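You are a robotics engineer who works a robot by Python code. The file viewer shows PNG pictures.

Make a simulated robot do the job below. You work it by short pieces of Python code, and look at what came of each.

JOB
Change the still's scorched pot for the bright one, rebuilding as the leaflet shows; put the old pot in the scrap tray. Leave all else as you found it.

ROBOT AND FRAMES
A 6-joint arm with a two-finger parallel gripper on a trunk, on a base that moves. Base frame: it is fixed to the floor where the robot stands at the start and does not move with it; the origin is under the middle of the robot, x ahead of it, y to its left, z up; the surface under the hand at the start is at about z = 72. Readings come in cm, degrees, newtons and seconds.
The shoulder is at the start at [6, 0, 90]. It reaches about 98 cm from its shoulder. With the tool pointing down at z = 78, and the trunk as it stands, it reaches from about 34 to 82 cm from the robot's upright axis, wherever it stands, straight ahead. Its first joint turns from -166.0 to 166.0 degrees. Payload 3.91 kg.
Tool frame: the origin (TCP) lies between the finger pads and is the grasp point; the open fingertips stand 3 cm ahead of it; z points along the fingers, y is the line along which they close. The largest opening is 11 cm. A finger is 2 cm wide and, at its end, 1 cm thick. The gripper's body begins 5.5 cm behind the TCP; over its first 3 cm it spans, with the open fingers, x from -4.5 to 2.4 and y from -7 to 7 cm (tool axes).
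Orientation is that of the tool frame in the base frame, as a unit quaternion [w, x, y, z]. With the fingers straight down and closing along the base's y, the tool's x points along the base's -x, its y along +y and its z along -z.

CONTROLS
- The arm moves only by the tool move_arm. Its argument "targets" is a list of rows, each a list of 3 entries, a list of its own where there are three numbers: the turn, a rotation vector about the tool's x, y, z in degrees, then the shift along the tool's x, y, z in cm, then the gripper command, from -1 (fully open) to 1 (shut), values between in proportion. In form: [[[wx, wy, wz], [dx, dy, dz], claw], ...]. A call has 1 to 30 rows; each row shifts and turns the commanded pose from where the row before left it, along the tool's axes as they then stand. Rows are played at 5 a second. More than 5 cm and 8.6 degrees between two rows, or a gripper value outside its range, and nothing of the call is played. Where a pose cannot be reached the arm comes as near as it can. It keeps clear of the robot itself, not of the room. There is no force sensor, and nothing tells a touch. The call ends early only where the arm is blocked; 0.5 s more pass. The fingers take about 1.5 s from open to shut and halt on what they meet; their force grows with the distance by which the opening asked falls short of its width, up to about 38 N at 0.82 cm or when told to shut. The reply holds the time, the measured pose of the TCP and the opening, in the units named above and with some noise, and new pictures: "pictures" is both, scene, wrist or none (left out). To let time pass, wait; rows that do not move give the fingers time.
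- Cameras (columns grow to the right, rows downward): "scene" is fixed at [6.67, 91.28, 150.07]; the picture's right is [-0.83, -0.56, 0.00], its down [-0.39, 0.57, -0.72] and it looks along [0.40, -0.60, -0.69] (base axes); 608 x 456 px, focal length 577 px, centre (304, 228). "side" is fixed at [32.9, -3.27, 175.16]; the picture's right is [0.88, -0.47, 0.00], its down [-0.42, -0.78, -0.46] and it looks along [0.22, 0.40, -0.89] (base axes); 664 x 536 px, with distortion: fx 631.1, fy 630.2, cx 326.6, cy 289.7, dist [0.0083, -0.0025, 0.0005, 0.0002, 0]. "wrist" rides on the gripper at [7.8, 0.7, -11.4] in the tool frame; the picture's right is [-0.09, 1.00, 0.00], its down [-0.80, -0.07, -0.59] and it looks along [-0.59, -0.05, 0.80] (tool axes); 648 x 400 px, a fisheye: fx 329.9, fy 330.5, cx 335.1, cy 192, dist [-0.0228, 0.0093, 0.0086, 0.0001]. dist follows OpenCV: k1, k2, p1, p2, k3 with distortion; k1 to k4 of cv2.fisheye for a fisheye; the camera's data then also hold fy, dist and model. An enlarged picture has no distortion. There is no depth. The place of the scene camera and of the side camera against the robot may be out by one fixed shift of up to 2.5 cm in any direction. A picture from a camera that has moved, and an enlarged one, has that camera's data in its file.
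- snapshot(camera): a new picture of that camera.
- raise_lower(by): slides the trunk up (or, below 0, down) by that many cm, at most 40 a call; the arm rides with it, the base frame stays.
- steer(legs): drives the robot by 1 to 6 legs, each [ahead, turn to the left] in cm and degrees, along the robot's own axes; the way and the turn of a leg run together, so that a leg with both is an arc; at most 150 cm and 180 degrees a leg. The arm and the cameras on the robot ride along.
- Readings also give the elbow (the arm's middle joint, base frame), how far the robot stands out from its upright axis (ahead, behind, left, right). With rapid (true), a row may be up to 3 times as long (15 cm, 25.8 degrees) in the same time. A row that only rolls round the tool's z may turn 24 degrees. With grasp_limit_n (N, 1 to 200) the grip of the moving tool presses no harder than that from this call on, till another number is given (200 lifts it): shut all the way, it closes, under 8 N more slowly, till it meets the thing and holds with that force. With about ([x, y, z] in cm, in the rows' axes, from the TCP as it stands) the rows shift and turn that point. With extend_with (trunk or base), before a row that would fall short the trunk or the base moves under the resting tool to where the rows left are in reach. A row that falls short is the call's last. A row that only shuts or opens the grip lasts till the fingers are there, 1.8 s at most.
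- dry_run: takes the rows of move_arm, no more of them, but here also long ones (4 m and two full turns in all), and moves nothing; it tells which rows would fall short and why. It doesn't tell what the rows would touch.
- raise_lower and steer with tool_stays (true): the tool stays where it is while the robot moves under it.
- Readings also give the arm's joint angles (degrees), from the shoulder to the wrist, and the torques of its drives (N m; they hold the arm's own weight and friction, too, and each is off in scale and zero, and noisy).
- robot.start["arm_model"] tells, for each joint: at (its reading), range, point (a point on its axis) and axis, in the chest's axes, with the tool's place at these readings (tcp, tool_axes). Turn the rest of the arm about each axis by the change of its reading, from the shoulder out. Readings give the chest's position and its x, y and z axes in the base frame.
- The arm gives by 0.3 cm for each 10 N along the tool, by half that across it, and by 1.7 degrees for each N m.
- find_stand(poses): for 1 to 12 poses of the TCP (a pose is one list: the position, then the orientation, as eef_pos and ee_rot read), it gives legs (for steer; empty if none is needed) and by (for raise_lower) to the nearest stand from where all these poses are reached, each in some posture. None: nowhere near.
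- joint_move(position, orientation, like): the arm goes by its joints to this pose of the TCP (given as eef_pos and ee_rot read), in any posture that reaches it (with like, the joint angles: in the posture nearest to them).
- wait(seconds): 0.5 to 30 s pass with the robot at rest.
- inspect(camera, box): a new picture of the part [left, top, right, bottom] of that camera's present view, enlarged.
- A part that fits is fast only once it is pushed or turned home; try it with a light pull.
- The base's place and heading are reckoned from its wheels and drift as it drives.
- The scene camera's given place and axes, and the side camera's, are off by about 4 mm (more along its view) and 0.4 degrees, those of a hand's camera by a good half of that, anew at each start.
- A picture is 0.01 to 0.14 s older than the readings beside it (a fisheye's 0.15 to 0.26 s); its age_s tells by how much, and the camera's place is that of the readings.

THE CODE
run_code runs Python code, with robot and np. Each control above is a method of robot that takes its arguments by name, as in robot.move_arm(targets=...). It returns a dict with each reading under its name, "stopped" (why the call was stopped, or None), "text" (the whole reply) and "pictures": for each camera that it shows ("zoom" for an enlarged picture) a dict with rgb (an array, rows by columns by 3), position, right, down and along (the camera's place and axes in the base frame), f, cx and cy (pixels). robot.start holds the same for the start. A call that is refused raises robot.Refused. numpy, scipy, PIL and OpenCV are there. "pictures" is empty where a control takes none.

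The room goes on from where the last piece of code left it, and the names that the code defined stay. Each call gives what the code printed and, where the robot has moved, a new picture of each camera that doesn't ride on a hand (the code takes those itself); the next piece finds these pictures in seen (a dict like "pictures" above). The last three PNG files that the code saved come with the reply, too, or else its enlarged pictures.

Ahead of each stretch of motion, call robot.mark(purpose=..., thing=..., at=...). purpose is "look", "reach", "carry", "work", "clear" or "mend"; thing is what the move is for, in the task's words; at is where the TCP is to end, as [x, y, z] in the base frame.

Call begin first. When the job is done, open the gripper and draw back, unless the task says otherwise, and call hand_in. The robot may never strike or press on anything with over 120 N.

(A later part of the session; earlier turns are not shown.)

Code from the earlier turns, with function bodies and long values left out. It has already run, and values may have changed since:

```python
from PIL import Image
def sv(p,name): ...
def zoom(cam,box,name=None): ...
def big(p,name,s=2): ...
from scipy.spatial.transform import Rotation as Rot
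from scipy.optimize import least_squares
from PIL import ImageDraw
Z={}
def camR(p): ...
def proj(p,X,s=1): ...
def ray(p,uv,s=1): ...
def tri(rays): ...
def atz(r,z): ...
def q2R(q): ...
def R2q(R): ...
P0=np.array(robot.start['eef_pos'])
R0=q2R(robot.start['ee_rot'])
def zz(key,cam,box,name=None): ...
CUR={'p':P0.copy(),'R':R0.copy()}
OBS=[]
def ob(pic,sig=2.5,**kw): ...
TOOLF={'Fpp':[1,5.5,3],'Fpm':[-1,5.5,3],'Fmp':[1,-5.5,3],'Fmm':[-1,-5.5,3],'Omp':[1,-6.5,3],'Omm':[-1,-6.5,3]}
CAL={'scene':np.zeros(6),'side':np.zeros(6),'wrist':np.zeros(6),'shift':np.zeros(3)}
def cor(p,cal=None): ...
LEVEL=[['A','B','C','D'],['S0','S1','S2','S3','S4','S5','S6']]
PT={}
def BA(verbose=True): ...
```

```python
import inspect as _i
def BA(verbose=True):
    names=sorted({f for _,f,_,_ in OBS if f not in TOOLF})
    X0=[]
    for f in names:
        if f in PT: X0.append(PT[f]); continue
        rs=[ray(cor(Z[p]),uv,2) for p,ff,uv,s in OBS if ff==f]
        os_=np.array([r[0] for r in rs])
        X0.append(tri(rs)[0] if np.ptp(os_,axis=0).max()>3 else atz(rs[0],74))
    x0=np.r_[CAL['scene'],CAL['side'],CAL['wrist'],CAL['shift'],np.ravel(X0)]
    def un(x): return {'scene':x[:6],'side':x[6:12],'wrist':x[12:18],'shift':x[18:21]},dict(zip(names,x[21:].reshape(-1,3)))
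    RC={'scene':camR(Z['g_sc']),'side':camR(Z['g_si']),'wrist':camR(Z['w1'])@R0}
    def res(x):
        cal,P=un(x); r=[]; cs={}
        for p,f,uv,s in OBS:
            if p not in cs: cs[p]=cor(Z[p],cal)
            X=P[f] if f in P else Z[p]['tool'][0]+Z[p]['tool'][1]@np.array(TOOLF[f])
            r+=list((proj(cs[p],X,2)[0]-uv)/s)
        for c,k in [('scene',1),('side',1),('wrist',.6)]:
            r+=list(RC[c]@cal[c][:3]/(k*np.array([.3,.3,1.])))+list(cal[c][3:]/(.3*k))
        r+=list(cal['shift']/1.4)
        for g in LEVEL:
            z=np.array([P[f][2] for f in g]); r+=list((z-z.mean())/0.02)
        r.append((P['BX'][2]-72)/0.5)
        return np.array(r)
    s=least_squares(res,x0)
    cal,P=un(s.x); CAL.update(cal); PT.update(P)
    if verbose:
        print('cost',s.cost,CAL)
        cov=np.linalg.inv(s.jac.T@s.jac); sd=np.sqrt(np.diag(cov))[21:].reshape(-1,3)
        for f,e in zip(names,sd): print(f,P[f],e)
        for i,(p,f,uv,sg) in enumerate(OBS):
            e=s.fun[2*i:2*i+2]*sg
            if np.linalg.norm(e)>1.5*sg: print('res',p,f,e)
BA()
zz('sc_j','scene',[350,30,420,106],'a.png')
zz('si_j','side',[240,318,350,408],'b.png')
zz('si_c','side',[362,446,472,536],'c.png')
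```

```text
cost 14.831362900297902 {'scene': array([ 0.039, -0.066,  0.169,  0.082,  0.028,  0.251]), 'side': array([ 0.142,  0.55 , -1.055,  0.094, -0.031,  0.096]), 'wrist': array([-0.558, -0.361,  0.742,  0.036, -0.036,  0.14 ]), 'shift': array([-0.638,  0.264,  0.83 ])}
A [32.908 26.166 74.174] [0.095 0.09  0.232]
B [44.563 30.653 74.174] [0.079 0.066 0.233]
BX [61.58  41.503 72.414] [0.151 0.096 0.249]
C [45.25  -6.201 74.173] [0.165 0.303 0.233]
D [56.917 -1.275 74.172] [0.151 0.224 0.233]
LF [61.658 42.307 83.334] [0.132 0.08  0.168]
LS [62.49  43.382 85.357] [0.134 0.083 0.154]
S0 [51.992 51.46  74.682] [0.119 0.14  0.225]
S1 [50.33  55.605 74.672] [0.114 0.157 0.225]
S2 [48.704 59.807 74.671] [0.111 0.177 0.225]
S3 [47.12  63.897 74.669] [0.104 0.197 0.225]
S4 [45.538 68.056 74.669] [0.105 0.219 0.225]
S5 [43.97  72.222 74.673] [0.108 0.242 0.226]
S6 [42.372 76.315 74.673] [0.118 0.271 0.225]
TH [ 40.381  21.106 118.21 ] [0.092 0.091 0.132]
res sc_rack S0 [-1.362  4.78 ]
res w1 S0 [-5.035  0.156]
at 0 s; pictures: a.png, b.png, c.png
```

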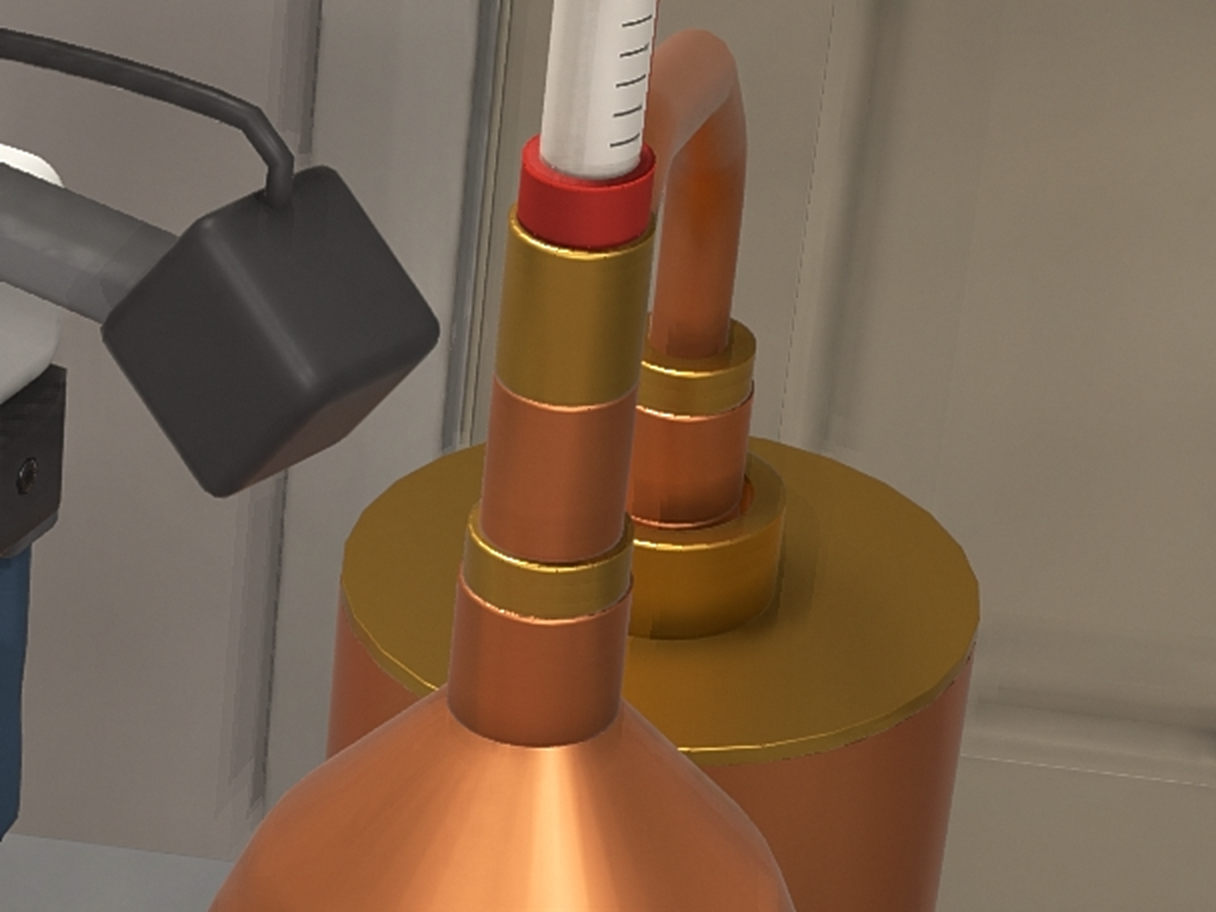

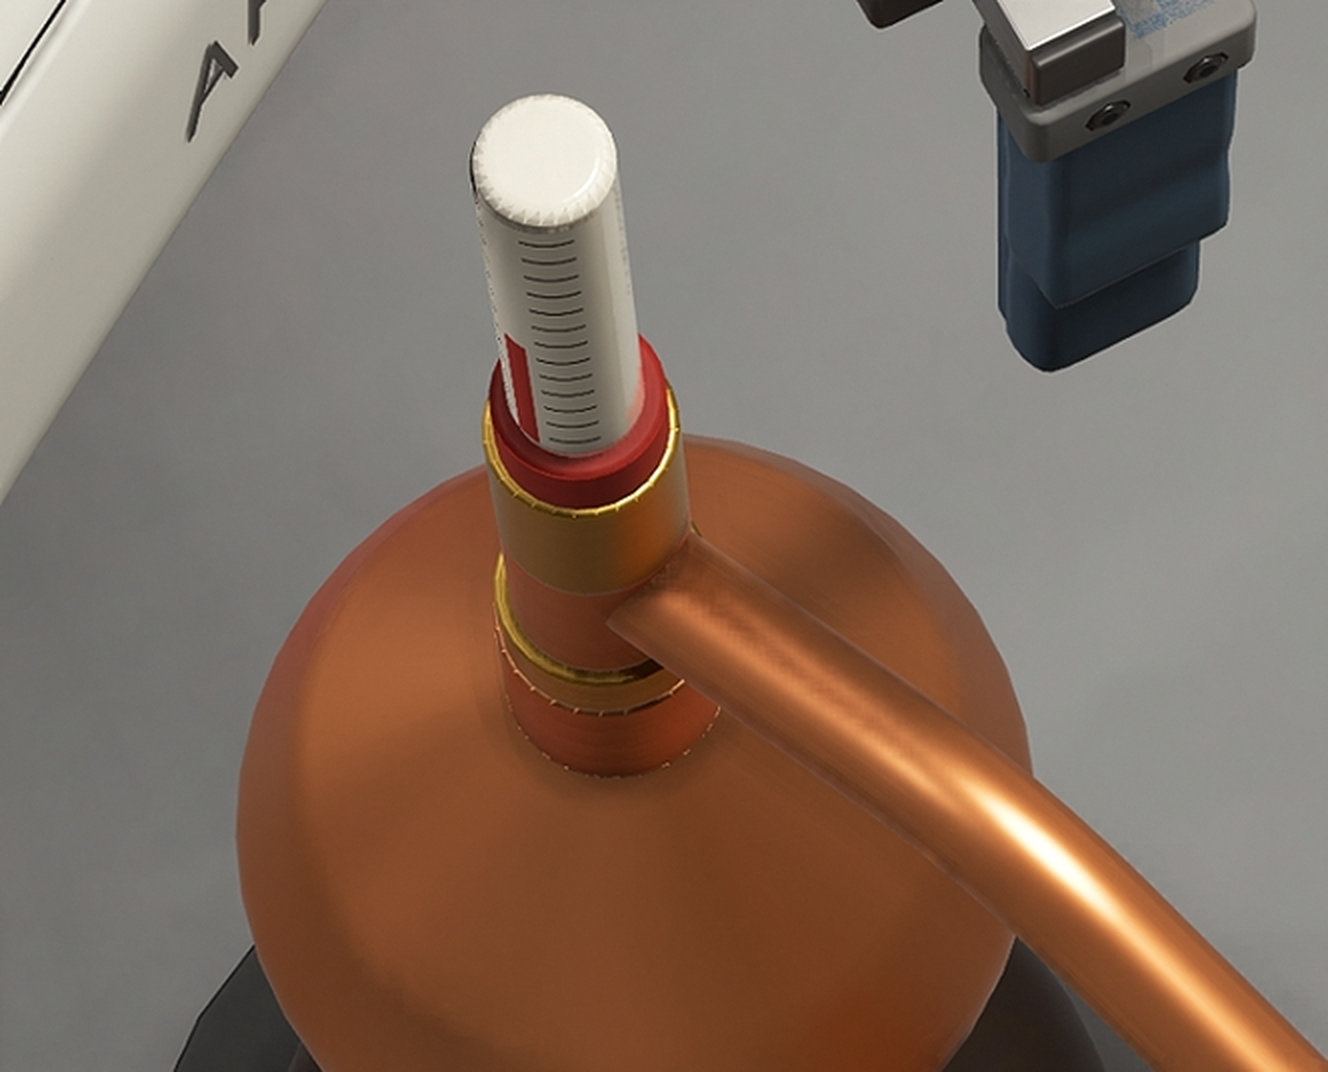

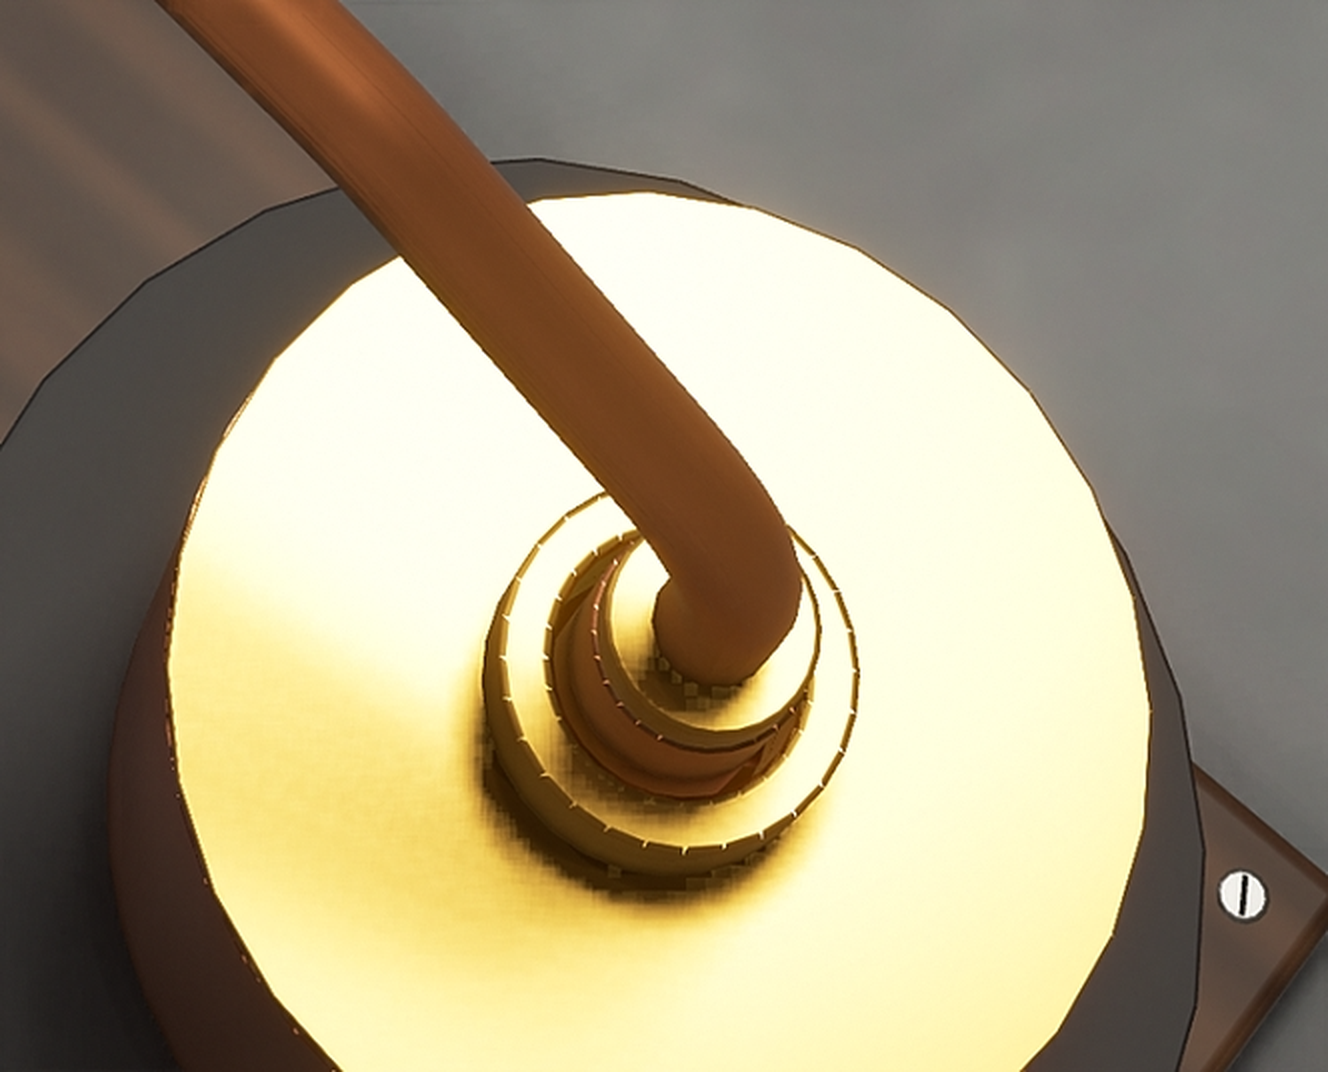

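```python
TT=np.linspace(0,2*np.pi,361)
def circ(c,r,n=None):
    if n is None: e1,e2=np.array([1.,0,0]),np.array([0,1.,0])
    else:
        n=np.array(n,float)/np.linalg.norm(n); e1=np.cross(n,[0.3,0.5,0.81]);e1/=np.linalg.norm(e1);e2=np.cross(n,e1)
    return np.array(c)+r*(np.outer(np.cos(TT),e1)+np.outer(np.sin(TT),e2))
def pdist(poly,pts):
    pts=np.atleast_2d(np.array(pts,float)); a=poly[:-1];d=poly[1:]-a; out=[]
    for q in pts:
        t=np.clip(((q-a)*d).sum(1)/np.maximum((d*d).sum(1),1e-12),0,1); e=q-(a+t[:,None]*d); i=np.argmin((e*e).sum(1))
        out.append(np.linalg.norm(e[i])*np.sign(d[i,0]*e[i,1]-d[i,1]*e[i,0]))
    return np.array(out)
def fitc(data,x0,fix=(),n=None,show=''):
    x0=np.array(x0,float); fr=[i for i in range(4) if 'xyzr'[i] not in fix]
    cs={k:cor(Z[k]) for k in data}
    def res(v):
        x=x0.copy();x[fr]=v
        return np.concatenate([pdist(proj(cs[k],circ(x[:3],x[3],n),2),pts) for k,pts in data.items()])
    s=least_squares(res,x0[fr],diff_step=1e-5); x=x0.copy();x[fr]=s.x
    print(show,x,'rms px %.1f'%np.sqrt(np.mean(s.fun**2)))
    return x
def overlay(key,name,circles=(),pts=(),lines=()):
    p=cor(Z[key]); im=Image.fromarray(np.asarray(p['rgb']).astype(np.uint8)); im=im.resize((im.width*2,im.height*2),Image.LANCZOS); d=ImageDraw.Draw(im)
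    for c in circles:
        uv=proj(p,circ(c[:3],c[3],c[4] if len(c)>4 else None),2)
        for u in uv[::4]: d.ellipse([u[0]-1,u[1]-1,u[0]+1,u[1]+1],fill=(0,255,0))
    for X in pts:
        u=proj(p,X,2)[0]; d.line([u[0]-7,u[1],u[0]+7,u[1]],fill=(0,255,255));d.line([u[0],u[1]-7,u[0],u[1]+7],fill=(0,255,255))
    for L in lines: d.line([tuple(u) for u in proj(p,L,2)],fill=(0,255,0))
    im.save(name)
G={}
G['red_top']=fitc({'sc_j':[(521,158),(545,184),(590,194),(635,183),(656,163),(535,138)],'si_j':[(490,385),(510,450),(575,478),(640,450),(668,385),(645,338)]},[40.4,21.1,113,.85],show='red top')
G['brass_top']=fitc({'sc_j':[(510,215),(530,241),(585,256),(635,244),(655,222)],'si_j':[(483,425),(510,492),(580,520),(650,492),(680,425)]},[40.4,21.1,112,.95],show='brass top')
G['neck_top']=fitc({'sc_j':[(459,582),(490,613),(545,623),(600,614),(632,588)],'si_j':[(496,635),(530,690),(605,716),(660,703)]},[40.4,21.1,107,1.15],show='neck top')
G['neck_bot']=fitc({'sc_j':[(448,700),(480,734),(540,747),(595,737),(621,708)],'si_j':[(510,715),(550,760),(615,777),(680,757),(718,712)]},[40.4,21.1,105,1.15],show='neck bot')
G['col_bot']=fitc({'sc_base':[(525,233),(560,262),(612,274),(670,268),(702,246)],'w2':[(210,2),(330,92),(410,200),(453,325),(455,420),(420,535)],'si_still':[(297,505),(330,548),(385,565),(440,552),(477,510)]},[40.4,21.1,92,2.7],show='column bottom')
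G['potneck_bot']=fitc({'sc_base':[(520,295),(555,327),(610,340),(665,332),(697,308)],'w2':[(385,72),(470,170),(520,280),(527,370),(505,470),(450,535)],'si_still':[(296,528),(330,572),(385,590),(445,575),(482,520)]},[40.4,21.1,90,2.7],show='pot neck bottom')
G['ring']=fitc({'sc_base':[(374,425),(392,376),(430,340),(790,383),(812,440),(795,500),(715,565),(610,585),(490,558),(405,495)],'w2':[(917,148),(936,285),(931,410),(903,520),(855,617),(715,747),(540,789),(350,745)],'si_still':[(162,560),(180,470),(628,540),(606,648),(520,755),(390,790),(260,755),(185,665)]},[40.4,21.1,83,7],show='ring')
G['lid']=fitc({'sc_j':[(343,560),(362,515),(420,466),(850,470),(945,527),(980,600),(955,665),(850,735),(720,750),(400,665)],'si_c':[(645,192),(860,250),(1030,390),(1136,597),(1150,712),(1113,936),(178,770),(170,660),(215,450),(350,285),(300,1030)]},[47.4,2,100,4.5],show='lid')
G['c_collar_top']=fitc({'sc_j':[(733,319),(756,345),(740,368),(690,379),(645,368)],'si_c':[(604,625),(630,690),(710,730),(790,695),(820,625),(640,542)]},[47.4,2,103,1],show='cooler collar top')
G['c_neck_top']=fitc({'sc_j':[(753,390),(735,411),(690,421),(640,410)],'si_c':[(592,640),(620,708),(700,752),(760,738),(800,705)]},[47.4,2,102,1.1],show='cooler neck top')
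G['newpot_rim']=fitc({'si_pot':[(636,390),(680,275),(830,213),(1000,280),(1090,410),(1107,500),(1060,620),(910,680),(760,630),(665,510)],'g_sc':[(248,112),(256,92),(275,76),(256,128)]},[80,-5,81,2.75],show='new pot rim')
```

```text
red top [ 40.375  21.148 112.9     0.79 ] rms px 1.5
brass top [ 40.36   21.127 112.149   0.872] rms px 1.0
neck top [ 40.354  21.158 107.388   1.07 ] rms px 1.2
neck bot [ 40.37   21.357 105.015   1.091] rms px 19.4
column bottom [40.34  21.146 91.981  2.833] rms px 2.9
pot neck bottom [40.312 21.175 89.367  2.841] rms px 2.6
ring [40.283 21.226 83.183  7.25 ] rms px 2.9
lid [47.375  2.76  96.526  4.91 ] rms px 2.8
cooler collar top [ 47.362   2.793 100.56    1.002] rms px 3.3
cooler neck top [47.382  2.779 99.866  1.073] rms px 1.4
new pot rim [77.586 -3.643 83.069  2.792] rms px 1.7
at 0 s; pictures: none, as the robot has not moved
```

```python
BO=np.array([40.35,21.15]);CO=np.array([47.38,2.78])
U=np.r_[(CO-BO)/np.linalg.norm(CO-BO),0];N=np.array([-U[1],U[0],0]);EZ=np.array([0,0,1.])
print(U,N,np.linalg.norm(CO-BO))
def onplane(r,p0,n):
    o,d=r; return o+d*((p0-o)@n)/(d@n)
B3=np.r_[BO,0]
def suz(X): X=np.array(X)-B3; return np.array([X@U,X@N,X[2]])
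for k,pp in [('si_j',[(680,595),(800,686),(900,757),(980,822),(1060,890),(1150,978),(1237,1068)]),('si_still',[(580,432),(640,492),(700,552),(780,632),(850,702)]),('si_c',[(250,0),(340,90),(420,180),(465,232),(560,345),(660,462),(715,530),(735,580),(715,625)])]:
    for uv in pp: print(k,uv,suz(onplane(ray(cor(Z[k]),uv,2),B3,N)))
for c in ['scene','side']:
    Z[c]=dict(robot.start['pictures'][c],cam=c)
T=72.3
print('table scene',[atz(ray(cor(Z['scene']),uv),T).round(1) for uv in [(209,84),(427,113),(375,455),(157,160)]])
print('table side',[atz(ray(cor(Z['side']),uv),T).round(1) for uv in [(430,217),(663,378),(53,284),(130,362),(625,535),(663,478),(353,290),(424,216)]])
print('tray',[atz(ray(cor(Z['sc_rack']),uv,2),T+2.5).round(1) for uv in [(665,155),(1148,277),(992,778),(448,608)]])
print('tray side',[atz(ray(cor(Z['si_rack']),uv,2),T+2.5).round(1) for uv in [(700,484),(262,822)]])
print('leaflet top',tri([ray(cor(Z['scene']),(84,76)),ray(cor(Z['side']),(433,103))]))
zz('w6','wrist',[0,90,110,300],'a.png')
overlay('si_pot','b.png',circles=[G['newpot_rim']])
zz('sc_tray','scene',[310,340,360,420],'c.png')
```

```text
[ 0.357 -0.934  0.   ] [0.934 0.357 0.   ] 19.669209440137646
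si_j (680, 595) [  1.083  -0.    109.752]
si_j (800, 686) [  2.573  -0.    110.048]
si_j (900, 757) [  3.795   0.    110.428]
si_j (980, 822) [  4.752  -0.    110.494]
si_j (1060, 890) [  5.7     0.    110.475]
si_j (1150, 978) [  6.764   0.    110.129]
si_j (1237, 1068) [  7.797   0.    109.653]
si_still (580, 432) [  6.963   0.    110.237]
si_still (640, 492) [  8.741  -0.    109.564]
si_still (700, 552) [ 10.521  -0.    108.889]
si_still (780, 632) [ 12.901   0.    107.988]
si_still (850, 702) [ 14.989  -0.    107.197]
si_c (250, 0) [ 13.295  -0.    107.815]
si_c (340, 90) [ 14.364  -0.    107.41 ]
si_c (420, 180) [ 15.352  -0.    106.753]
si_c (465, 232) [ 15.918  -0.    106.34 ]
si_c (560, 345) [ 17.137   0.    105.36 ]
si_c (660, 462) [ 18.43    0.    104.374]
si_c (715, 530) [ 19.169   0.    103.71 ]
si_c (735, 580) [ 19.579  -0.    102.654]
si_c (715, 625) [ 19.695  -0.    100.586]
table scene [array([103.6,  -7. ,  72.3]), array([ 50. , -27.1,  72.3]), array([18. , 56.1, 72.3]), array([91.3, 24.6, 72.3])]
table side [array([82.4, 48.7, 72.3]), array([99.9,  2.3, 72.3]), array([13.4, 68.6, 72.3]), array([20.7, 47.5, 72.3]), array([ 77.6, -14.2,  72.3]), array([ 88.5, -10.4,  72.3]), array([61.4, 41.7, 72.3]), array([81.5, 49.5, 72.3])]
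tray [array([45.7, 47.3, 74.8]), array([30.8, 42.7, 74.8]), array([25.9, 58.7, 74.8]), array([41. , 63. , 74.8])]
tray side [array([40.8, 63.2, 74.8]), array([26. , 58.7, 74.8])]
leaflet top (array([ 75.429,  46.752, 108.359]), [0.029114263495322118, 0.029114263495350706])
at 0 s; pictures: a.png, b.png, c.png
```

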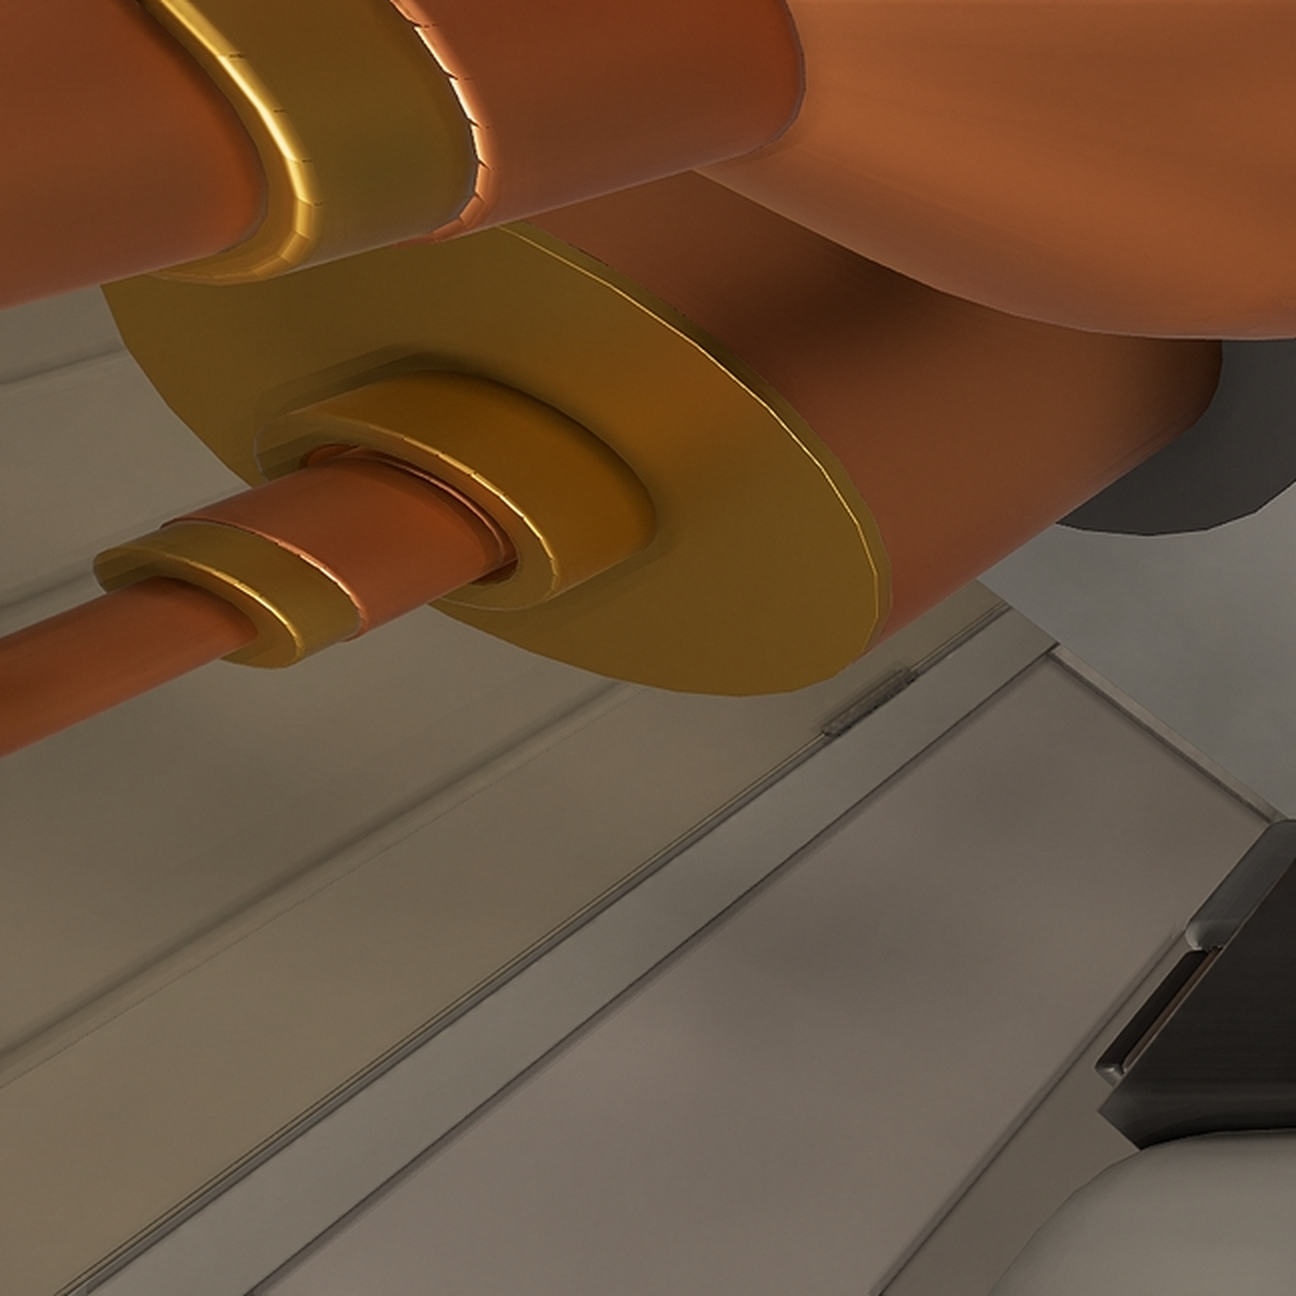

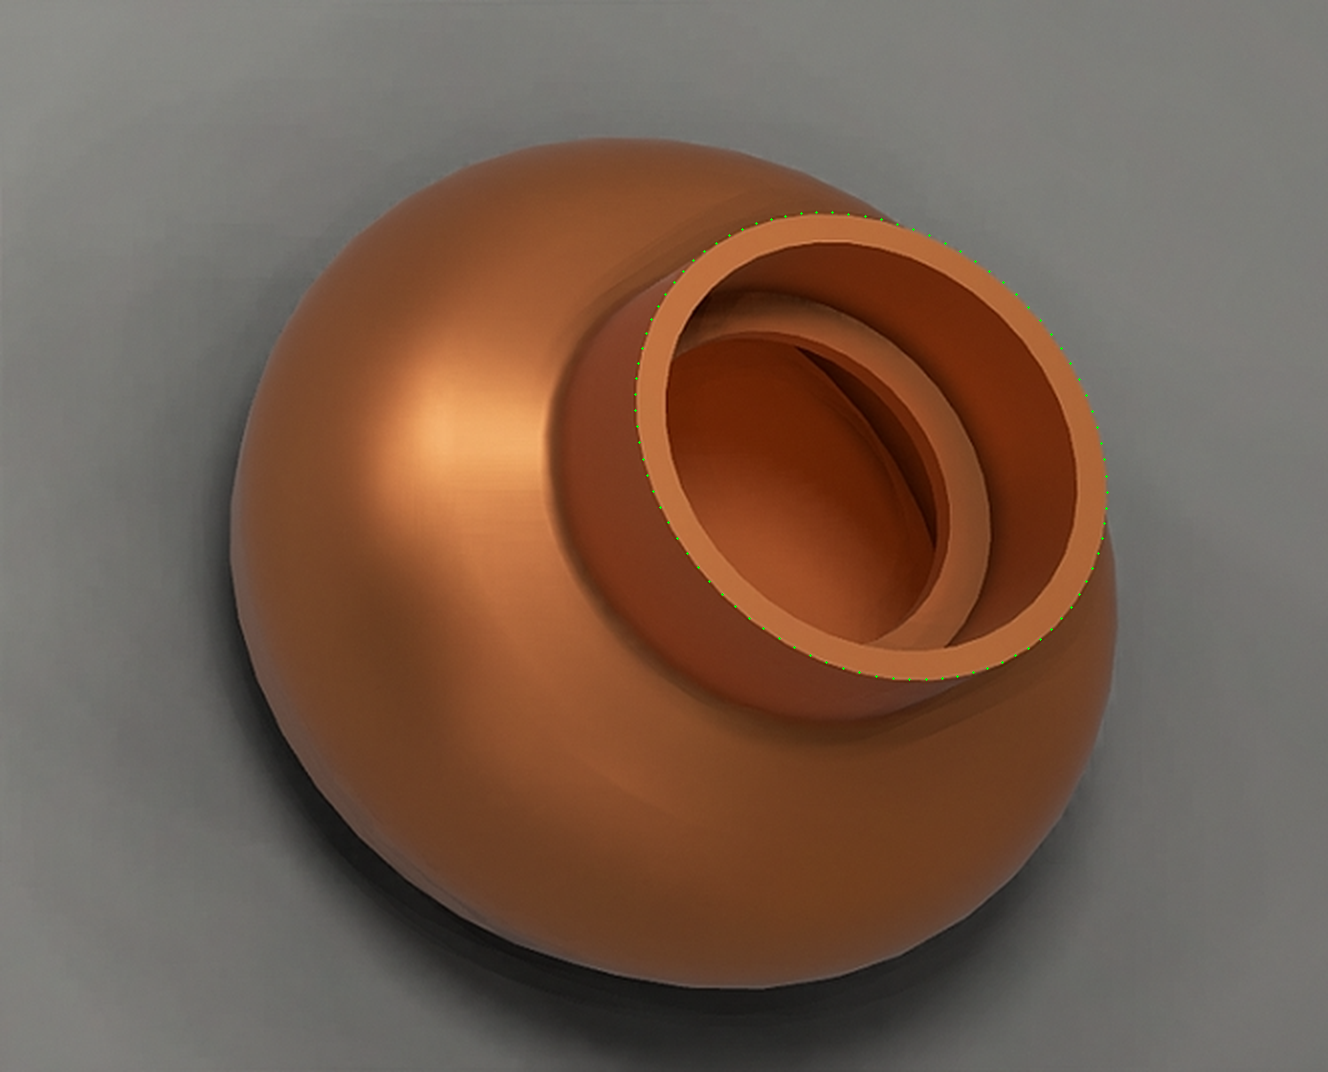

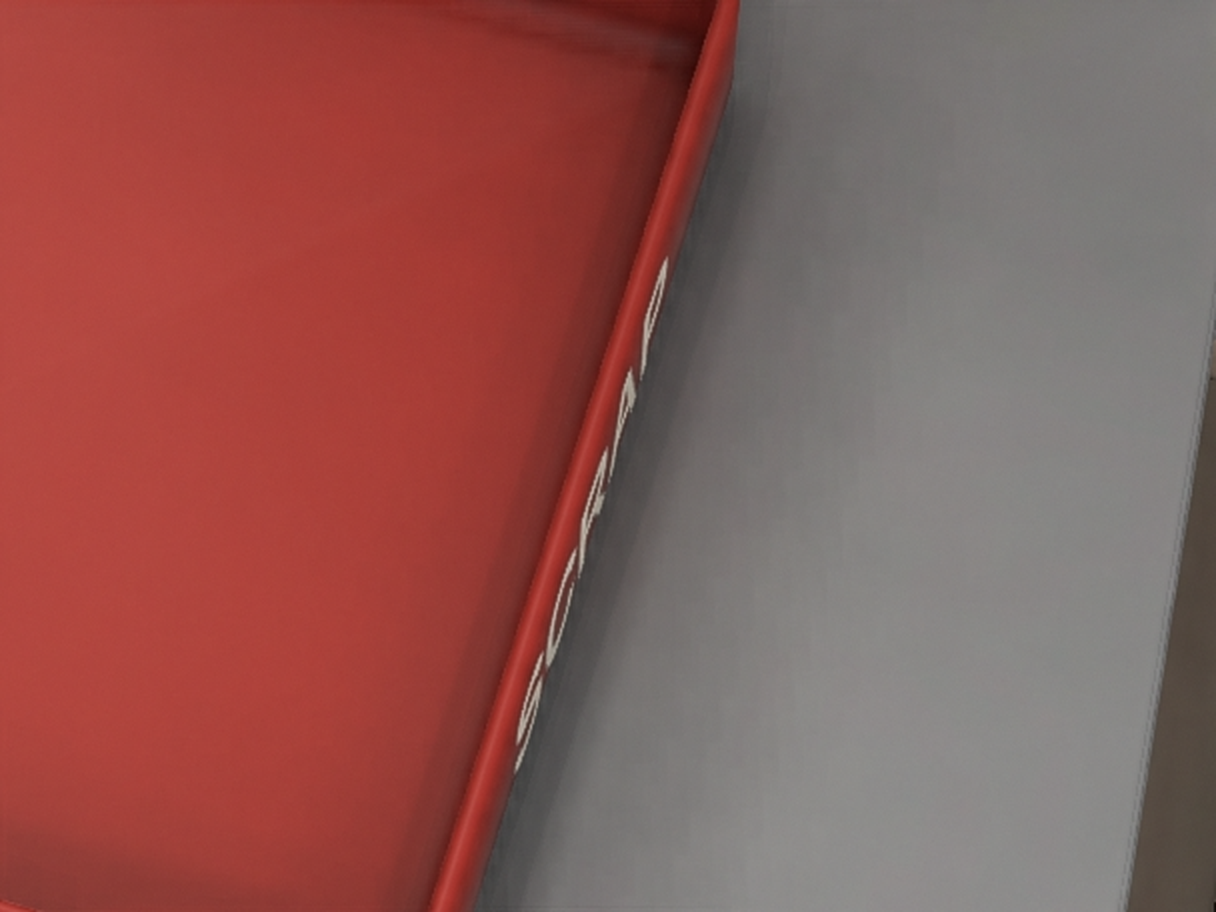

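```python
AM=robot.start['arm_model']; Q0=np.array(AM['at']); JP=np.array(AM['point']); JA=np.array(AM['axis']); RNG=np.array(AM['range'])
def fk(q,cz=90.):
    R=np.eye(3);t=np.zeros(3);fr=[]
    for i in range(7):
        if np.linalg.norm(JA[i])>0.5:
            Ri=Rot.from_rotvec(JA[i]/np.linalg.norm(JA[i])*np.radians(q[i]-Q0[i])).as_matrix()
            t=t+R@(JP[i]-Ri@JP[i]); R=R@Ri
        fr.append((R,t+[0,0,cz]))
    pts=np.array([Rr@JP[i]+tt for i,(Rr,tt) in enumerate(fr)])
    return R@np.array(AM['tcp'])+t+[0,0,cz], R@np.array(AM['tool_axes']).T, pts
FREE=[0,1,3,4,5,6]
def ik(p,R,q0,cz=90.):
    def res(v):
        q=np.zeros(7);q[FREE]=v; P,Rq,_=fk(q,cz)
        return np.r_[P-p,30*Rot.from_matrix(Rq@R.T).as_rotvec(),1e-4*(v-np.array(q0)[FREE])]
    s=least_squares(res,np.array(q0,float)[FREE]); q=np.zeros(7);q[FREE]=s.x
    return q,np.linalg.norm(s.fun[:6])
def W(s,n,z): return B3+s*U+n*N+z*EZ
def Rdown(yaw):  # yaw 0 = start orientation (camera toward -x)
    return Rot.from_euler('z',yaw,degrees=True).as_matrix()@np.diag([-1.,1,-1])
YS=np.degrees(np.arctan2(N[1],N[0])); print('still yaw',YS)
def cyl_sd(X,c,r,z0,z1):
    d=np.c_[np.linalg.norm(X[:,:2]-np.array(c)[:2],axis=1)-r,np.abs(X[:,2]-(z0+z1)/2)-(z1-z0)/2]
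    return np.linalg.norm(np.maximum(d,0),axis=1)+np.minimum(d.max(1),0)
PIPE=np.array([(0,109.5),(2.5,110.05),(4.75,110.5),(6.5,110.3),(8.7,109.56),(10.5,108.9),(12.9,108),(14.4,107.4),(17.1,105.4),(19.1,103.8),(19.67,102.5),(19.67,100.5)])
def dens(P,st=0.5):
    o=[]
    for a,b in zip(P[:-1],P[1:]):
        k=max(1,int(np.linalg.norm(b-a)/st)); o+=[a+(b-a)*i/k for i in range(k)]
    return np.array(o+[P[-1]])
PIPEW=dens(np.array([W(s,0,z) for s,z in PIPE]))
OB={'thermo':[(BO,.8,112,118.2)],'head':[(BO,1.1,104,107.4),(BO,4.2,98.5,104)],'column':[(BO,2.85,92,99.5)],'pot':[(BO,2.85,89,92),(BO,5.2,83,89)],
    'ring':[(BO,7.25,72,83.2)],'cooler':[(CO,7.25,72,87),(CO,4.95,85,96.6),(CO,1.7,96,98),(CO,1.1,96,99.9)],'newpot':[((77.6,-3.64),5.2,72,80.5),((77.6,-3.64),2.85,72,83.1)],'pipe':'pipe'}
def scene_sd(X,skip=()):
    out={}
    for k,v in OB.items():
        if k in skip: continue
        if isinstance(v,str): out[k]=np.minimum(np.linalg.norm(X[:,None]-PIPEW[None],axis=2).min(1)-.65,cyl_sd(X,BO,1,107,112.2))
        else: out[k]=np.min([cyl_sd(X,*c) for c in v],axis=0)
    S=np.c_[(X-B3)@U,(X-B3)@N,X[:,2]]
    out['table']=np.where((S[:,1]>-9),S[:,2]-T,np.hypot(S[:,1]+9,np.maximum(S[:,2]-T,0)))
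    nrm=np.array([-(108.4-83),41.9-27]);nrm/=np.linalg.norm(nrm)
    dl=np.maximum(np.maximum(26.8-S[:,1],(S[:,1:]-[27,83.2])@nrm),S[:,2]-109)
    out['leaflet']=np.where(S[:,0]<-11.3,dl,np.hypot(np.maximum(dl,0),S[:,0]+11.3))
    out['wall']=48-S[:,1]
    return out
def body(q,cz,gap):
    P,R,J=fk(q,cz); pts=[];rad=[];nm=[]
    def add(X,r,n):
        for x in np.atleast_2d(X): pts.append(x);rad.append(r);nm.append(n)
    add(dens(J[[1,3]],3),6.8,'upper'); add(dens(J[[3,4]],3),6.5,'fore'); add(dens(J[[4,5]],2),5.3,'fore'); add(J[5],6.5,'wrist')
    tl=lambda X: P+np.atleast_2d(X)@R.T
    add(tl([[0,0,z] for z in (-18,-16,-14,-12)]),4.6,'neck')
    add(tl([[x,y,z] for x in(-3.5,-1,1.4) for y in np.linspace(-6,6,7) for z in (-6.5,-8.5,-10)]),1.2,'body')
    add(tl([[8.3,.7,-12.3],[6,.7,-13]]),2.7,'cam')
    add(tl([[x,sg*(gap/2+.5),z] for x in(-.5,.5) for sg in(-1,1) for z in np.linspace(-5,2.5,9)]),.5,'finger')
    return np.array(pts),np.array(rad),nm
def clear(q,cz,gap,skip=()):
    X,r,nm=body(q,cz,gap); o=[]
    for k,d in scene_sd(X,skip).items():
        d=d-r;i=np.argmin(d);o.append((round(float(d[i]),1),k,nm[i]))
    return sorted(o)
def test(p,R,q0=Q0,cz=90,gap=3,skip=(),nm=''):
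    q,e=ik(np.array(p,float),R,q0,cz); lim=((q<RNG[:,0]-1e-6)|(q>RNG[:,1]+1e-6)).any()
    print(nm,'cz',cz,'q',q.round(0),'err %.2f'%e,'LIMIT' if lim else '',clear(q,cz,gap,skip)[:3]); return q
test(P0,R0,gap=11,nm='start')
for cz in (90,100):
    test([40.37,21.13,117.5],Rdown(YS),cz=cz,skip=['thermo'],nm='thermo')
    test([40.37,21.13,123],Rdown(YS),cz=cz,skip=['thermo'],nm='thermo up')
    test([52,51.46,80],Rdown(YS),cz=cz,skip=['thermo'],nm='rack')
    test([77.6,-3.64,83.7],Rdown(YS),cz=cz,gap=8,skip=['thermo','pipe','head','column','pot','newpot'],nm='newpot')
    test([35.9,52.9,84],Rdown(YS),cz=cz,gap=8,skip=['thermo','pipe','head','column','pot','newpot'],nm='tray')
sl=np.radians(-20.5); TD=np.cos(sl)*U+np.sin(sl)*EZ
for sg in (1,-1):
    x=sg*TD; RH=np.c_[x,np.cross(N,x),N]
    for cz in (90,85,80,70):
        test(W(9.5,-2.5,109.25),RH,q0=[-14,-25,0,135,0,-30,90*sg],cz=cz,skip=['thermo','pipe'],nm='pipe %d'%sg)
```

```text
still yaw 20.94130707664276
start cz 90 q [-36.  16.   0.  86.  -0.  78.  36.] err 0.00  [(2.6, 'head', 'finger'), (2.7, 'thermo', 'fore'), (4.1, 'column', 'finger')]
thermo cz 90 q [-32.   0.   0.  83.   0.  97.  11.] err 0.00  [(2.5, 'pipe', 'finger'), (7.2, 'head', 'finger'), (15.0, 'column', 'finger')]
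thermo up cz 90 q [-32.   3.   0.  71.   0. 106.  11.] err 0.00  [(7.9, 'pipe', 'finger'), (12.6, 'head', 'finger'), (20.5, 'column', 'finger')]
rack cz 90 q [-48.  52.   0.  62.   0.  66.  27.] err 0.00  [(2.0, 'leaflet', 'body'), (3.9, 'head', 'fore'), (4.1, 'pipe', 'fore')]
newpot cz 90 q [  3.  55.   0.  50.  -0.  75. -24.] err 0.00  [(4.4, 'cooler', 'fore'), (8.4, 'table', 'finger'), (15.6, 'wall', 'wrist')]
tray cz 90 q [-61.  37.   0.  84.   0.  60.  40.] err 0.00  [(8.7, 'table', 'finger'), (16.6, 'leaflet', 'body'), (18.8, 'ring', 'body')]
thermo cz 100 q [-32.  -1.   0. 100.   0.  81.  11.] err 0.00  [(2.5, 'pipe', 'finger'), (7.2, 'head', 'finger'), (15.0, 'column', 'finger')]
thermo up cz 100 q [-32.  -1.   0.  91.   0.  89.  11.] err 0.00  [(7.9, 'pipe', 'finger'), (12.6, 'head', 'finger'), (20.5, 'column', 'finger')]
rack cz 100 q [-48.  58.   0.  65.   0.  57.  27.] err 0.00  [(2.0, 'leaflet', 'body'), (4.7, 'table', 'finger'), (5.0, 'pipe', 'fore')]
newpot cz 100 q [  3.  60.   0.  55.  -0.  65. -24.] err 0.00  [(8.4, 'table', 'finger'), (9.8, 'cooler', 'fore'), (15.6, 'wall', 'wrist')]
tray cz 100 q [-61.  44.   0.  87.   0.  49.  40.] err 0.00  [(8.7, 'table', 'finger'), (16.6, 'leaflet', 'body'), (18.8, 'ring', 'body')]
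pipe 1 cz 90 q [-14. -29.   0. 153. -12. -35. -59.] err 0.00 LIMIT [(4.6, 'head', 'body'), (7.7, 'column', 'body'), (10.1, 'cooler', 'body')]
pipe 1 cz 85 q [-14. -33.   0. 147. -17. -25. -54.] err 0.00  [(4.6, 'head', 'body'), (7.7, 'column', 'body'), (10.1, 'cooler', 'body')]
pipe 1 cz 80 q [-14. -35.   0. 140. -26. -16. -45.] err 0.00  [(4.6, 'head', 'body'), (7.7, 'column', 'body'), (10.1, 'cooler', 'body')]
pipe 1 cz 70 q [-14. -35.   0. 124. -99.  -7.  29.] err 0.00  [(4.6, 'head', 'body'), (7.7, 'column', 'body'), (10.1, 'cooler', 'body')]
pipe -1 cz 90 q [ -14.  -29.    0.  153.  -12.  -35. -239.] err 0.00 LIMIT [(4.9, 'head', 'finger'), (8.1, 'column', 'body'), (8.5, 'cooler', 'body')]
pipe -1 cz 85 q [ -14.  -33.    0.  147.  -17.  -25. -234.] err 0.00 LIMIT [(4.9, 'head', 'finger'), (8.1, 'column', 'body'), (8.5, 'cooler', 'body')]
pipe -1 cz 80 q [ -14.  -35.    0.  140.  -26.  -16. -225.] err 0.00 LIMIT [(4.9, 'head', 'finger'), (8.1, 'column', 'body'), (8.5, 'cooler', 'body')]
pipe -1 cz 70 q [ -14.  -35.    0.  124.  -99.   -7. -151.] err 0.00  [(4.9, 'head', 'finger'), (8.1, 'column', 'body'), (8.5, 'cooler', 'body')]
at 0 s; pictures: none, as the robot has not moved
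```

```python
from scipy.spatial.transform import Slerp
CMD={'p':P0.copy(),'R':R0.copy(),'g':11.0}
CUR.update(q=np.array(robot.start['joint angles']),cz=90.,gap=11.)
def claw(g): return 1.0 if g<=0 else float(np.clip(1-2*g/11.,-1,1))
def plan(wps,start=None,acc=1.2,wmax=7.5):
    """wps: dicts p,R,g,v (cm/row on the leg to it),b (corner blend). returns poses per row"""
    st=start or CMD
    P=[np.array(st['p'],float)];Rs=[st['R']];Gs=[st['g']];V=[];Bl=[0]
    for w in wps:
        P.append(np.array(w.get('p',P[-1]),float));Rs.append(w.get('R',Rs[-1]));Gs.append(w.get('g',Gs[-1]));V.append(w.get('v',4.));Bl.append(w.get('b',3.))
    n=len(wps); rv=[Rot.from_matrix(Rs[i].T@Rs[i+1]).as_rotvec() for i in range(n)]
    L=[max(np.linalg.norm(P[i+1]-P[i]),np.degrees(np.linalg.norm(rv[i]))*.15,1e-3) for i in range(n)]; S=np.r_[0,np.cumsum(L)]
    def frac(s):
        # per-leg progress with parabolic blends at the corners
        f=[]
        for i in range(n):
            def ramp(x,b): return 0. if x<=-b else (x if x>=b else (x+b)**2/(4*b))
            b0=0 if i==0 else min(Bl[i],L[i-1]*.5,L[i]*.5); b1=0 if i==n-1 else min(Bl[i+1],L[i]*.5,L[i+1]*.5)
            f.append((ramp(s-S[i],b0)-ramp(s-S[i+1],b1))/L[i])
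        return f
    def pose(s):
        f=frac(s); p=P[0]+sum(f[i]*(P[i+1]-P[i]) for i in range(n)); R=Rs[0]
        for i in range(n):
            if f[i]>0: R=R@Rot.from_rotvec(rv[i]*f[i]).as_matrix()
        return p,R,Gs[0]+sum(f[i]*(Gs[i+1]-Gs[i]) for i in range(n))
    ss=np.linspace(0,S[-1],max(40,int(S[-1]/0.1))); ds=ss[1]-ss[0]
    leg=np.clip(np.searchsorted(S,ss,side='right')-1,0,n-1)
    vl=np.array([min(V[i],wmax*L[i]/max(np.degrees(np.linalg.norm(rv[i])),1e-6)) for i in leg]); vl[0]=min(vl[0],.3);vl[-1]=min(vl[-1],.2)
    for i in range(1,len(vl)): vl[i]=min(vl[i],np.sqrt(vl[i-1]**2+2*acc*ds))
    for i in range(len(vl)-2,-1,-1): vl[i]=min(vl[i],np.sqrt(vl[i+1]**2+2*acc*ds))
    t=np.r_[0,np.cumsum(ds/((vl[1:]+vl[:-1])/2))]; k=int(np.ceil(t[-1]))
    return [pose(s) for s in np.interp(np.linspace(0,t[-1],k+1)[1:],t,ss)]
def torows(poses,start=None):
    st=start or CMD; p,R=st['p'],st['R']; rows=[]
    for p2,R2,g in poses:
        rows.append([[float(a) for a in np.degrees(Rot.from_matrix(R.T@R2).as_rotvec())],[float(a) for a in R.T@(p2-p)],claw(g)]); p,R=p2,R2
    return rows
def sim(poses,skip=(),q=None,cz=None,gap=None,verbose=False):
    q=CUR['q'] if q is None else q; cz=cz or CUR['cz']; worst={}; qs=[q]
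    for i,(p,R,g) in enumerate(poses):
        q,e=ik(p,R,q,cz); qs.append(q)
        if e>.05: print('  row',i,'ik err',e)
        c=clear(q,cz,gap if gap is not None else g,skip)
        for d,k,nm in c:
            if k not in worst or d<worst[k][0]: worst[k]=(d,k,nm,i)
        if verbose: print(i,p.round(1),q.round(0),c[:2])
    qs=np.array(qs)
    print(len(poses),'rows; q min',qs.min(0).round(0),'max',qs.max(0).round(0),'max dq',np.abs(np.diff(qs,axis=0)).max(0).round(0),'end',q.round(0)); print('  ',sorted(worst.values())[:5])
    return q
LOG=[]
def upd(r):
    CUR.update(p=np.array(r['eef_pos']),R=q2R(r['ee_rot']),q=np.array(r['joint angles']),cz=r['chest position'][2],gap=r['finger_gap'],tq=np.array(r['joint torques']))
    LOG.append(dict(CUR,cp=CMD['p'].copy(),cR=CMD['R'].copy()))
    print('t',r['time_s'],'stopped',r['stopped'],'pos',CUR['p'],'err',CUR['p']-CMD['p'],'rot err',np.degrees(Rot.from_matrix(CUR['R']@CMD['R'].T).as_rotvec()).round(2),'gap',CUR['gap'],'\n  q',CUR['q'],'cz',CUR['cz'],'tq',CUR['tq'])
def go(poses,**kw):
    for i in range(0,len(poses),30):
        ch=poses[i:i+30]; r=robot.move_arm(targets=torows(ch),**kw)
        CMD.update(p=ch[-1][0].copy(),R=ch[-1][1].copy(),g=ch[-1][2]); upd(r)
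        if r['stopped']: print(r['text']); raise RuntimeError('stopped')
    return r
def grip(g,**kw): return go([(CMD['p'],CMD['R'],g)],**kw)
RS=Rdown(YS)
pl1=plan([dict(p=[47.0,30.0,122.],R=Rdown(8),g=6,b=5),dict(p=[40.37,21.13,123.2],R=RS,g=4)])
sim(pl1,verbose=True)
def Rpipe(sg,beta):
    x=sg*TD; R=np.c_[x,np.cross(N,x),N]; y=R[:,1]
    z=np.cos(np.radians(beta))*N-np.sin(np.radians(beta))*TD
    return np.c_[np.cross(y,z),y,z]
for sg in (1,-1):
  for be in (-25,-15,20,30):
    Rp=Rpipe(sg,be); pg=W(9.5,0,109.25)-2.2*Rp[:,2]
    st=dict(p=np.array([52,51.46,88.]),R=RS,g=3)
    pl=plan([dict(p=W(-12,-2,113),R=Slerp([0,1],Rot.from_matrix([RS,Rp]))(.4).as_matrix()),dict(p=pg-4*Rp[:,2]+[0,0,4],R=Rp),dict(p=pg)],start=st)
    print(sg,be); sim(pl,q=np.array([-48,45,0,65,0,70,27.]),skip=['thermo'])
```

```text
0 [ 47.4  30.3 103.9] [-36.  15.   0.  85.  -0.  79.  36.] [(2.6, 'head', 'finger'), (3.3, 'thermo', 'fore')]
1 [ 47.4  30.3 105.8] [-36.  15.   0.  83.  -0.  82.  35.] [(2.8, 'head', 'finger'), (4.3, 'pipe', 'body')]
2 [ 47.3  30.2 108.8] [-36.  15.   0.  78.  -0.  87.  34.] [(3.7, 'head', 'finger'), (4.5, 'thermo', 'body')]
3 [ 47.2  30.2 112.6] [-36.  15.   0.  72.  -0.  93.  32.] [(4.6, 'thermo', 'body'), (6.4, 'pipe', 'finger')]
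4 [ 47.1  30.1 116.4] [-36.  17.   0.  64.  -0.  99.  31.] [(6.3, 'thermo', 'body'), (6.9, 'pipe', 'finger')]
5 [ 46.7  29.6 119.7] [-36.  18.   0.  58.  -0. 105.  28.] [(6.6, 'thermo', 'finger'), (8.1, 'pipe', 'finger')]
6 [ 45.6  28.1 121.8] [-35.  16.   0.  57.   0. 108.  25.] [(5.2, 'thermo', 'finger'), (8.4, 'pipe', 'finger')]
7 [ 43.6  25.5 122.6] [-34.  11.   0.  62.   0. 107.  19.] [(3.0, 'thermo', 'finger'), (7.9, 'pipe', 'finger')]
8 [ 41.9  23.2 122.9] [-33.   7.   0.  67.   0. 106.  15.] [(2.0, 'thermo', 'finger'), (7.8, 'pipe', 'finger')]
9 [ 40.8  21.7 123.1] [-32.   4.   0.  70.   0. 106.  12.] [(2.3, 'thermo', 'finger'), (8.0, 'pipe', 'finger')]
10 [ 40.4  21.1 123.2] [-32.   3.   0.  71.   0. 106.  11.] [(2.5, 'thermo', 'finger'), (8.1, 'pipe', 'finger')]
11 rows; q min [-36.   3.   0.  57.  -0.  78.  11.] max [-32.  18.   0.  86.   0. 108.  36.] max dq [1. 5. 0. 8. 0. 6. 5.] end [-32.   3.   0.  71.   0. 106.  11.]
   [(2.0, 'thermo', 'finger', 8), (2.6, 'head', 'finger', 0), (4.3, 'pipe', 'body', 0), (4.4, 'column', 'finger', 0), (10.0, 'pot', 'finger', 0)]
1 -25
22 rows; q min [ -64.  -31.    0.   58. -109.   46.   27.] max [-41.  46.   0. 145.   0.  79.  53.] max dq [5. 6. 0. 7. 9. 6. 7.] end [ -41.  -25.    0.  145. -109.   46.   53.]
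   [(0.0, 'pipe', 'finger', 19), (1.9, 'head', 'body', 21), (5.5, 'leaflet', 'finger', 0), (6.3, 'column', 'body', 21), (11.2, 'cooler', 'finger', 21)]
1 -15
22 rows; q min [ -64.  -36.    0.   58. -132.   33.   27.] max [-32.  46.   0. 149.   0.  75.  70.] max dq [ 8.  6.  0.  7. 15.  8. 13.] end [ -32.  -28.    0.  149. -132.   35.   70.]
   [(0.2, 'pipe', 'finger', 19), (2.7, 'head', 'body', 21), (5.6, 'leaflet', 'finger', 0), (6.7, 'column', 'body', 21), (11.3, 'cooler', 'finger', 21)]
1 20
24 rows; q min [ -63.  -37.    0.   59. -240.   12.   27.] max [ 11.  46.   0. 152.   0.  74. 163.] max dq [14.  7.  0.  8. 96. 19. 88.] end [   6.  -18.    0.  152. -232.   65.  144.]
   [(0.2, 'pipe', 'finger', 14), (2.6, 'head', 'finger', 15), (5.5, 'leaflet', 'finger', 0), (6.9, 'cooler', 'cam', 23), (8.7, 'column', 'body', 23)]
1 30
25 rows; q min [ -62.  -36.    0.   59. -247.    5.   26.] max [ 17.  46.   0. 149.   0.  80. 171.] max dq [13.  7.  0.  8. 85. 18. 78.] end [  11.  -11.    0.  149. -241.   79.  145.]
   [(0.1, 'pipe', 'finger', 22), (2.4, 'head', 'finger', 16), (5.3, 'cooler', 'cam', 24), (5.5, 'leaflet', 'finger', 0), (9.2, 'column', 'finger', 24)]
-1 -25
26 rows; q min [ -51.  -34.    0.   59. -109.   29.   27.] max [-41.  46.   0. 145.   3.  74. 233.] max dq [ 3.  8.  0.  9. 12.  5. 16.] end [ -41.  -25.    0.  145. -109.   46.  233.]
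   [(0.1, 'pipe', 'finger', 23), (2.6, 'head', 'body', 25), (5.6, 'leaflet', 'finger', 0), (6.5, 'column', 'body', 25), (11.2, 'cooler', 'finger', 25)]
-1 -15
26 rows; q min [ -48.  -38.    0.   59. -132.   16.   27.] max [-32.  46.   0. 149.   6.  74. 250.] max dq [ 3.  7.  0.  8. 20.  5. 25.] end [ -32.  -28.    0.  149. -132.   35.  250.]
   [(0.2, 'pipe', 'finger', 23), (3.2, 'head', 'finger', 16), (5.5, 'leaflet', 'finger', 0), (7.0, 'column', 'body', 25), (10.5, 'cooler', 'body', 25)]
-1 20
24 rows; q min [-48. -30.   0.  59.   0.  42. -36.] max [ 13.  46.   0. 152. 128.  74.  32.] max dq [ 6.  7.  0.  8. 11.  5.  9.] end [  6. -18.   0. 152. 128.  65. -36.]
   [(0.3, 'pipe', 'finger', 21), (2.5, 'head', 'finger', 15), (5.4, 'cooler', 'body', 23), (5.6, 'leaflet', 'finger', 0), (8.8, 'column', 'body', 6)]
-1 30
24 rows; q min [-48. -24.   0.  59.   0.  50. -35.] max [ 18.  46.   0. 149. 119.  80.  28.] max dq [ 7.  7.  0.  8. 10.  5.  8.] end [ 11. -11.   0. 149. 119.  79. -35.]
   [(0.1, 'pipe', 'finger', 21), (2.3, 'head', 'finger', 15), (4.1, 'cooler', 'body', 23), (5.6, 'leaflet', 'finger', 0), (8.7, 'column', 'body', 6)]
at 0 s; pictures: none, as the robot has not moved
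```

```python
robot.mark(purpose='reach',thing='thermometer',at=[40.37,21.13,117.5])
pl1=plan([dict(p=[47.0,30.0,122.],R=Rdown(8),g=6,b=5),dict(p=[40.37,21.13,122.6],R=RS,g=4)])
r=go(pl1)
print(r['text'])
p=robot.snapshot(camera='wrist')['pictures']['wrist']; sv(p,'a.png'); print(p['position'],p['age_s'])
zz('w10','wrist',[250,0,420,200],'b.png')
zz('sc10','scene',[340,0,430,70],'c.png')
```

```text
t 3.2 stopped None pos [ 40.42  21.02 122.61] err [ 0.05 -0.11  0.01] rot err [-0.2  -0.15  0.15] gap 4.02 
  q [-31.5   2.6   0.   72.2  -0.2 105.3  10.2] cz 89.97 tq [ -1.24 -14.65  -0.31  -5.65  -0.18   0.21   0.42]
time_s: 3.2
eef_pos: [40.42, 21.02, 122.61]
ee_rot: [0.001, -0.183, 0.983, -0.002]
finger_gap: 4.02
joint angles: [-31.5, 2.6, 0.0, 72.2, -0.2, 105.3, 10.2]
joint torques: [-1.24, -14.65, -0.31, -5.65, -0.18, 0.21, 0.42]
elbow: [10.77, 2.97, 129.96]
joints allow a turn about the tool's z of: [160.0, -180.0]
trunk travel left (down, up): [-32.5, 28.5]
robot x, y, heading: [-0.12, -0.11, -0.2]
stands out: [45.7, 26.0, 27.1, 26.3]
chest position: [-0.09, 0.06, 89.97]
chest axes: [[1.0, 0.0, 0.0], [0.0, 1.0, -0.0001], [0.0, 0.0001, 1.0]]
[ 32.9   18.89 134.01] 0.215
at 3 s; pictures: scene, side, a.png, b.png, c.png
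```

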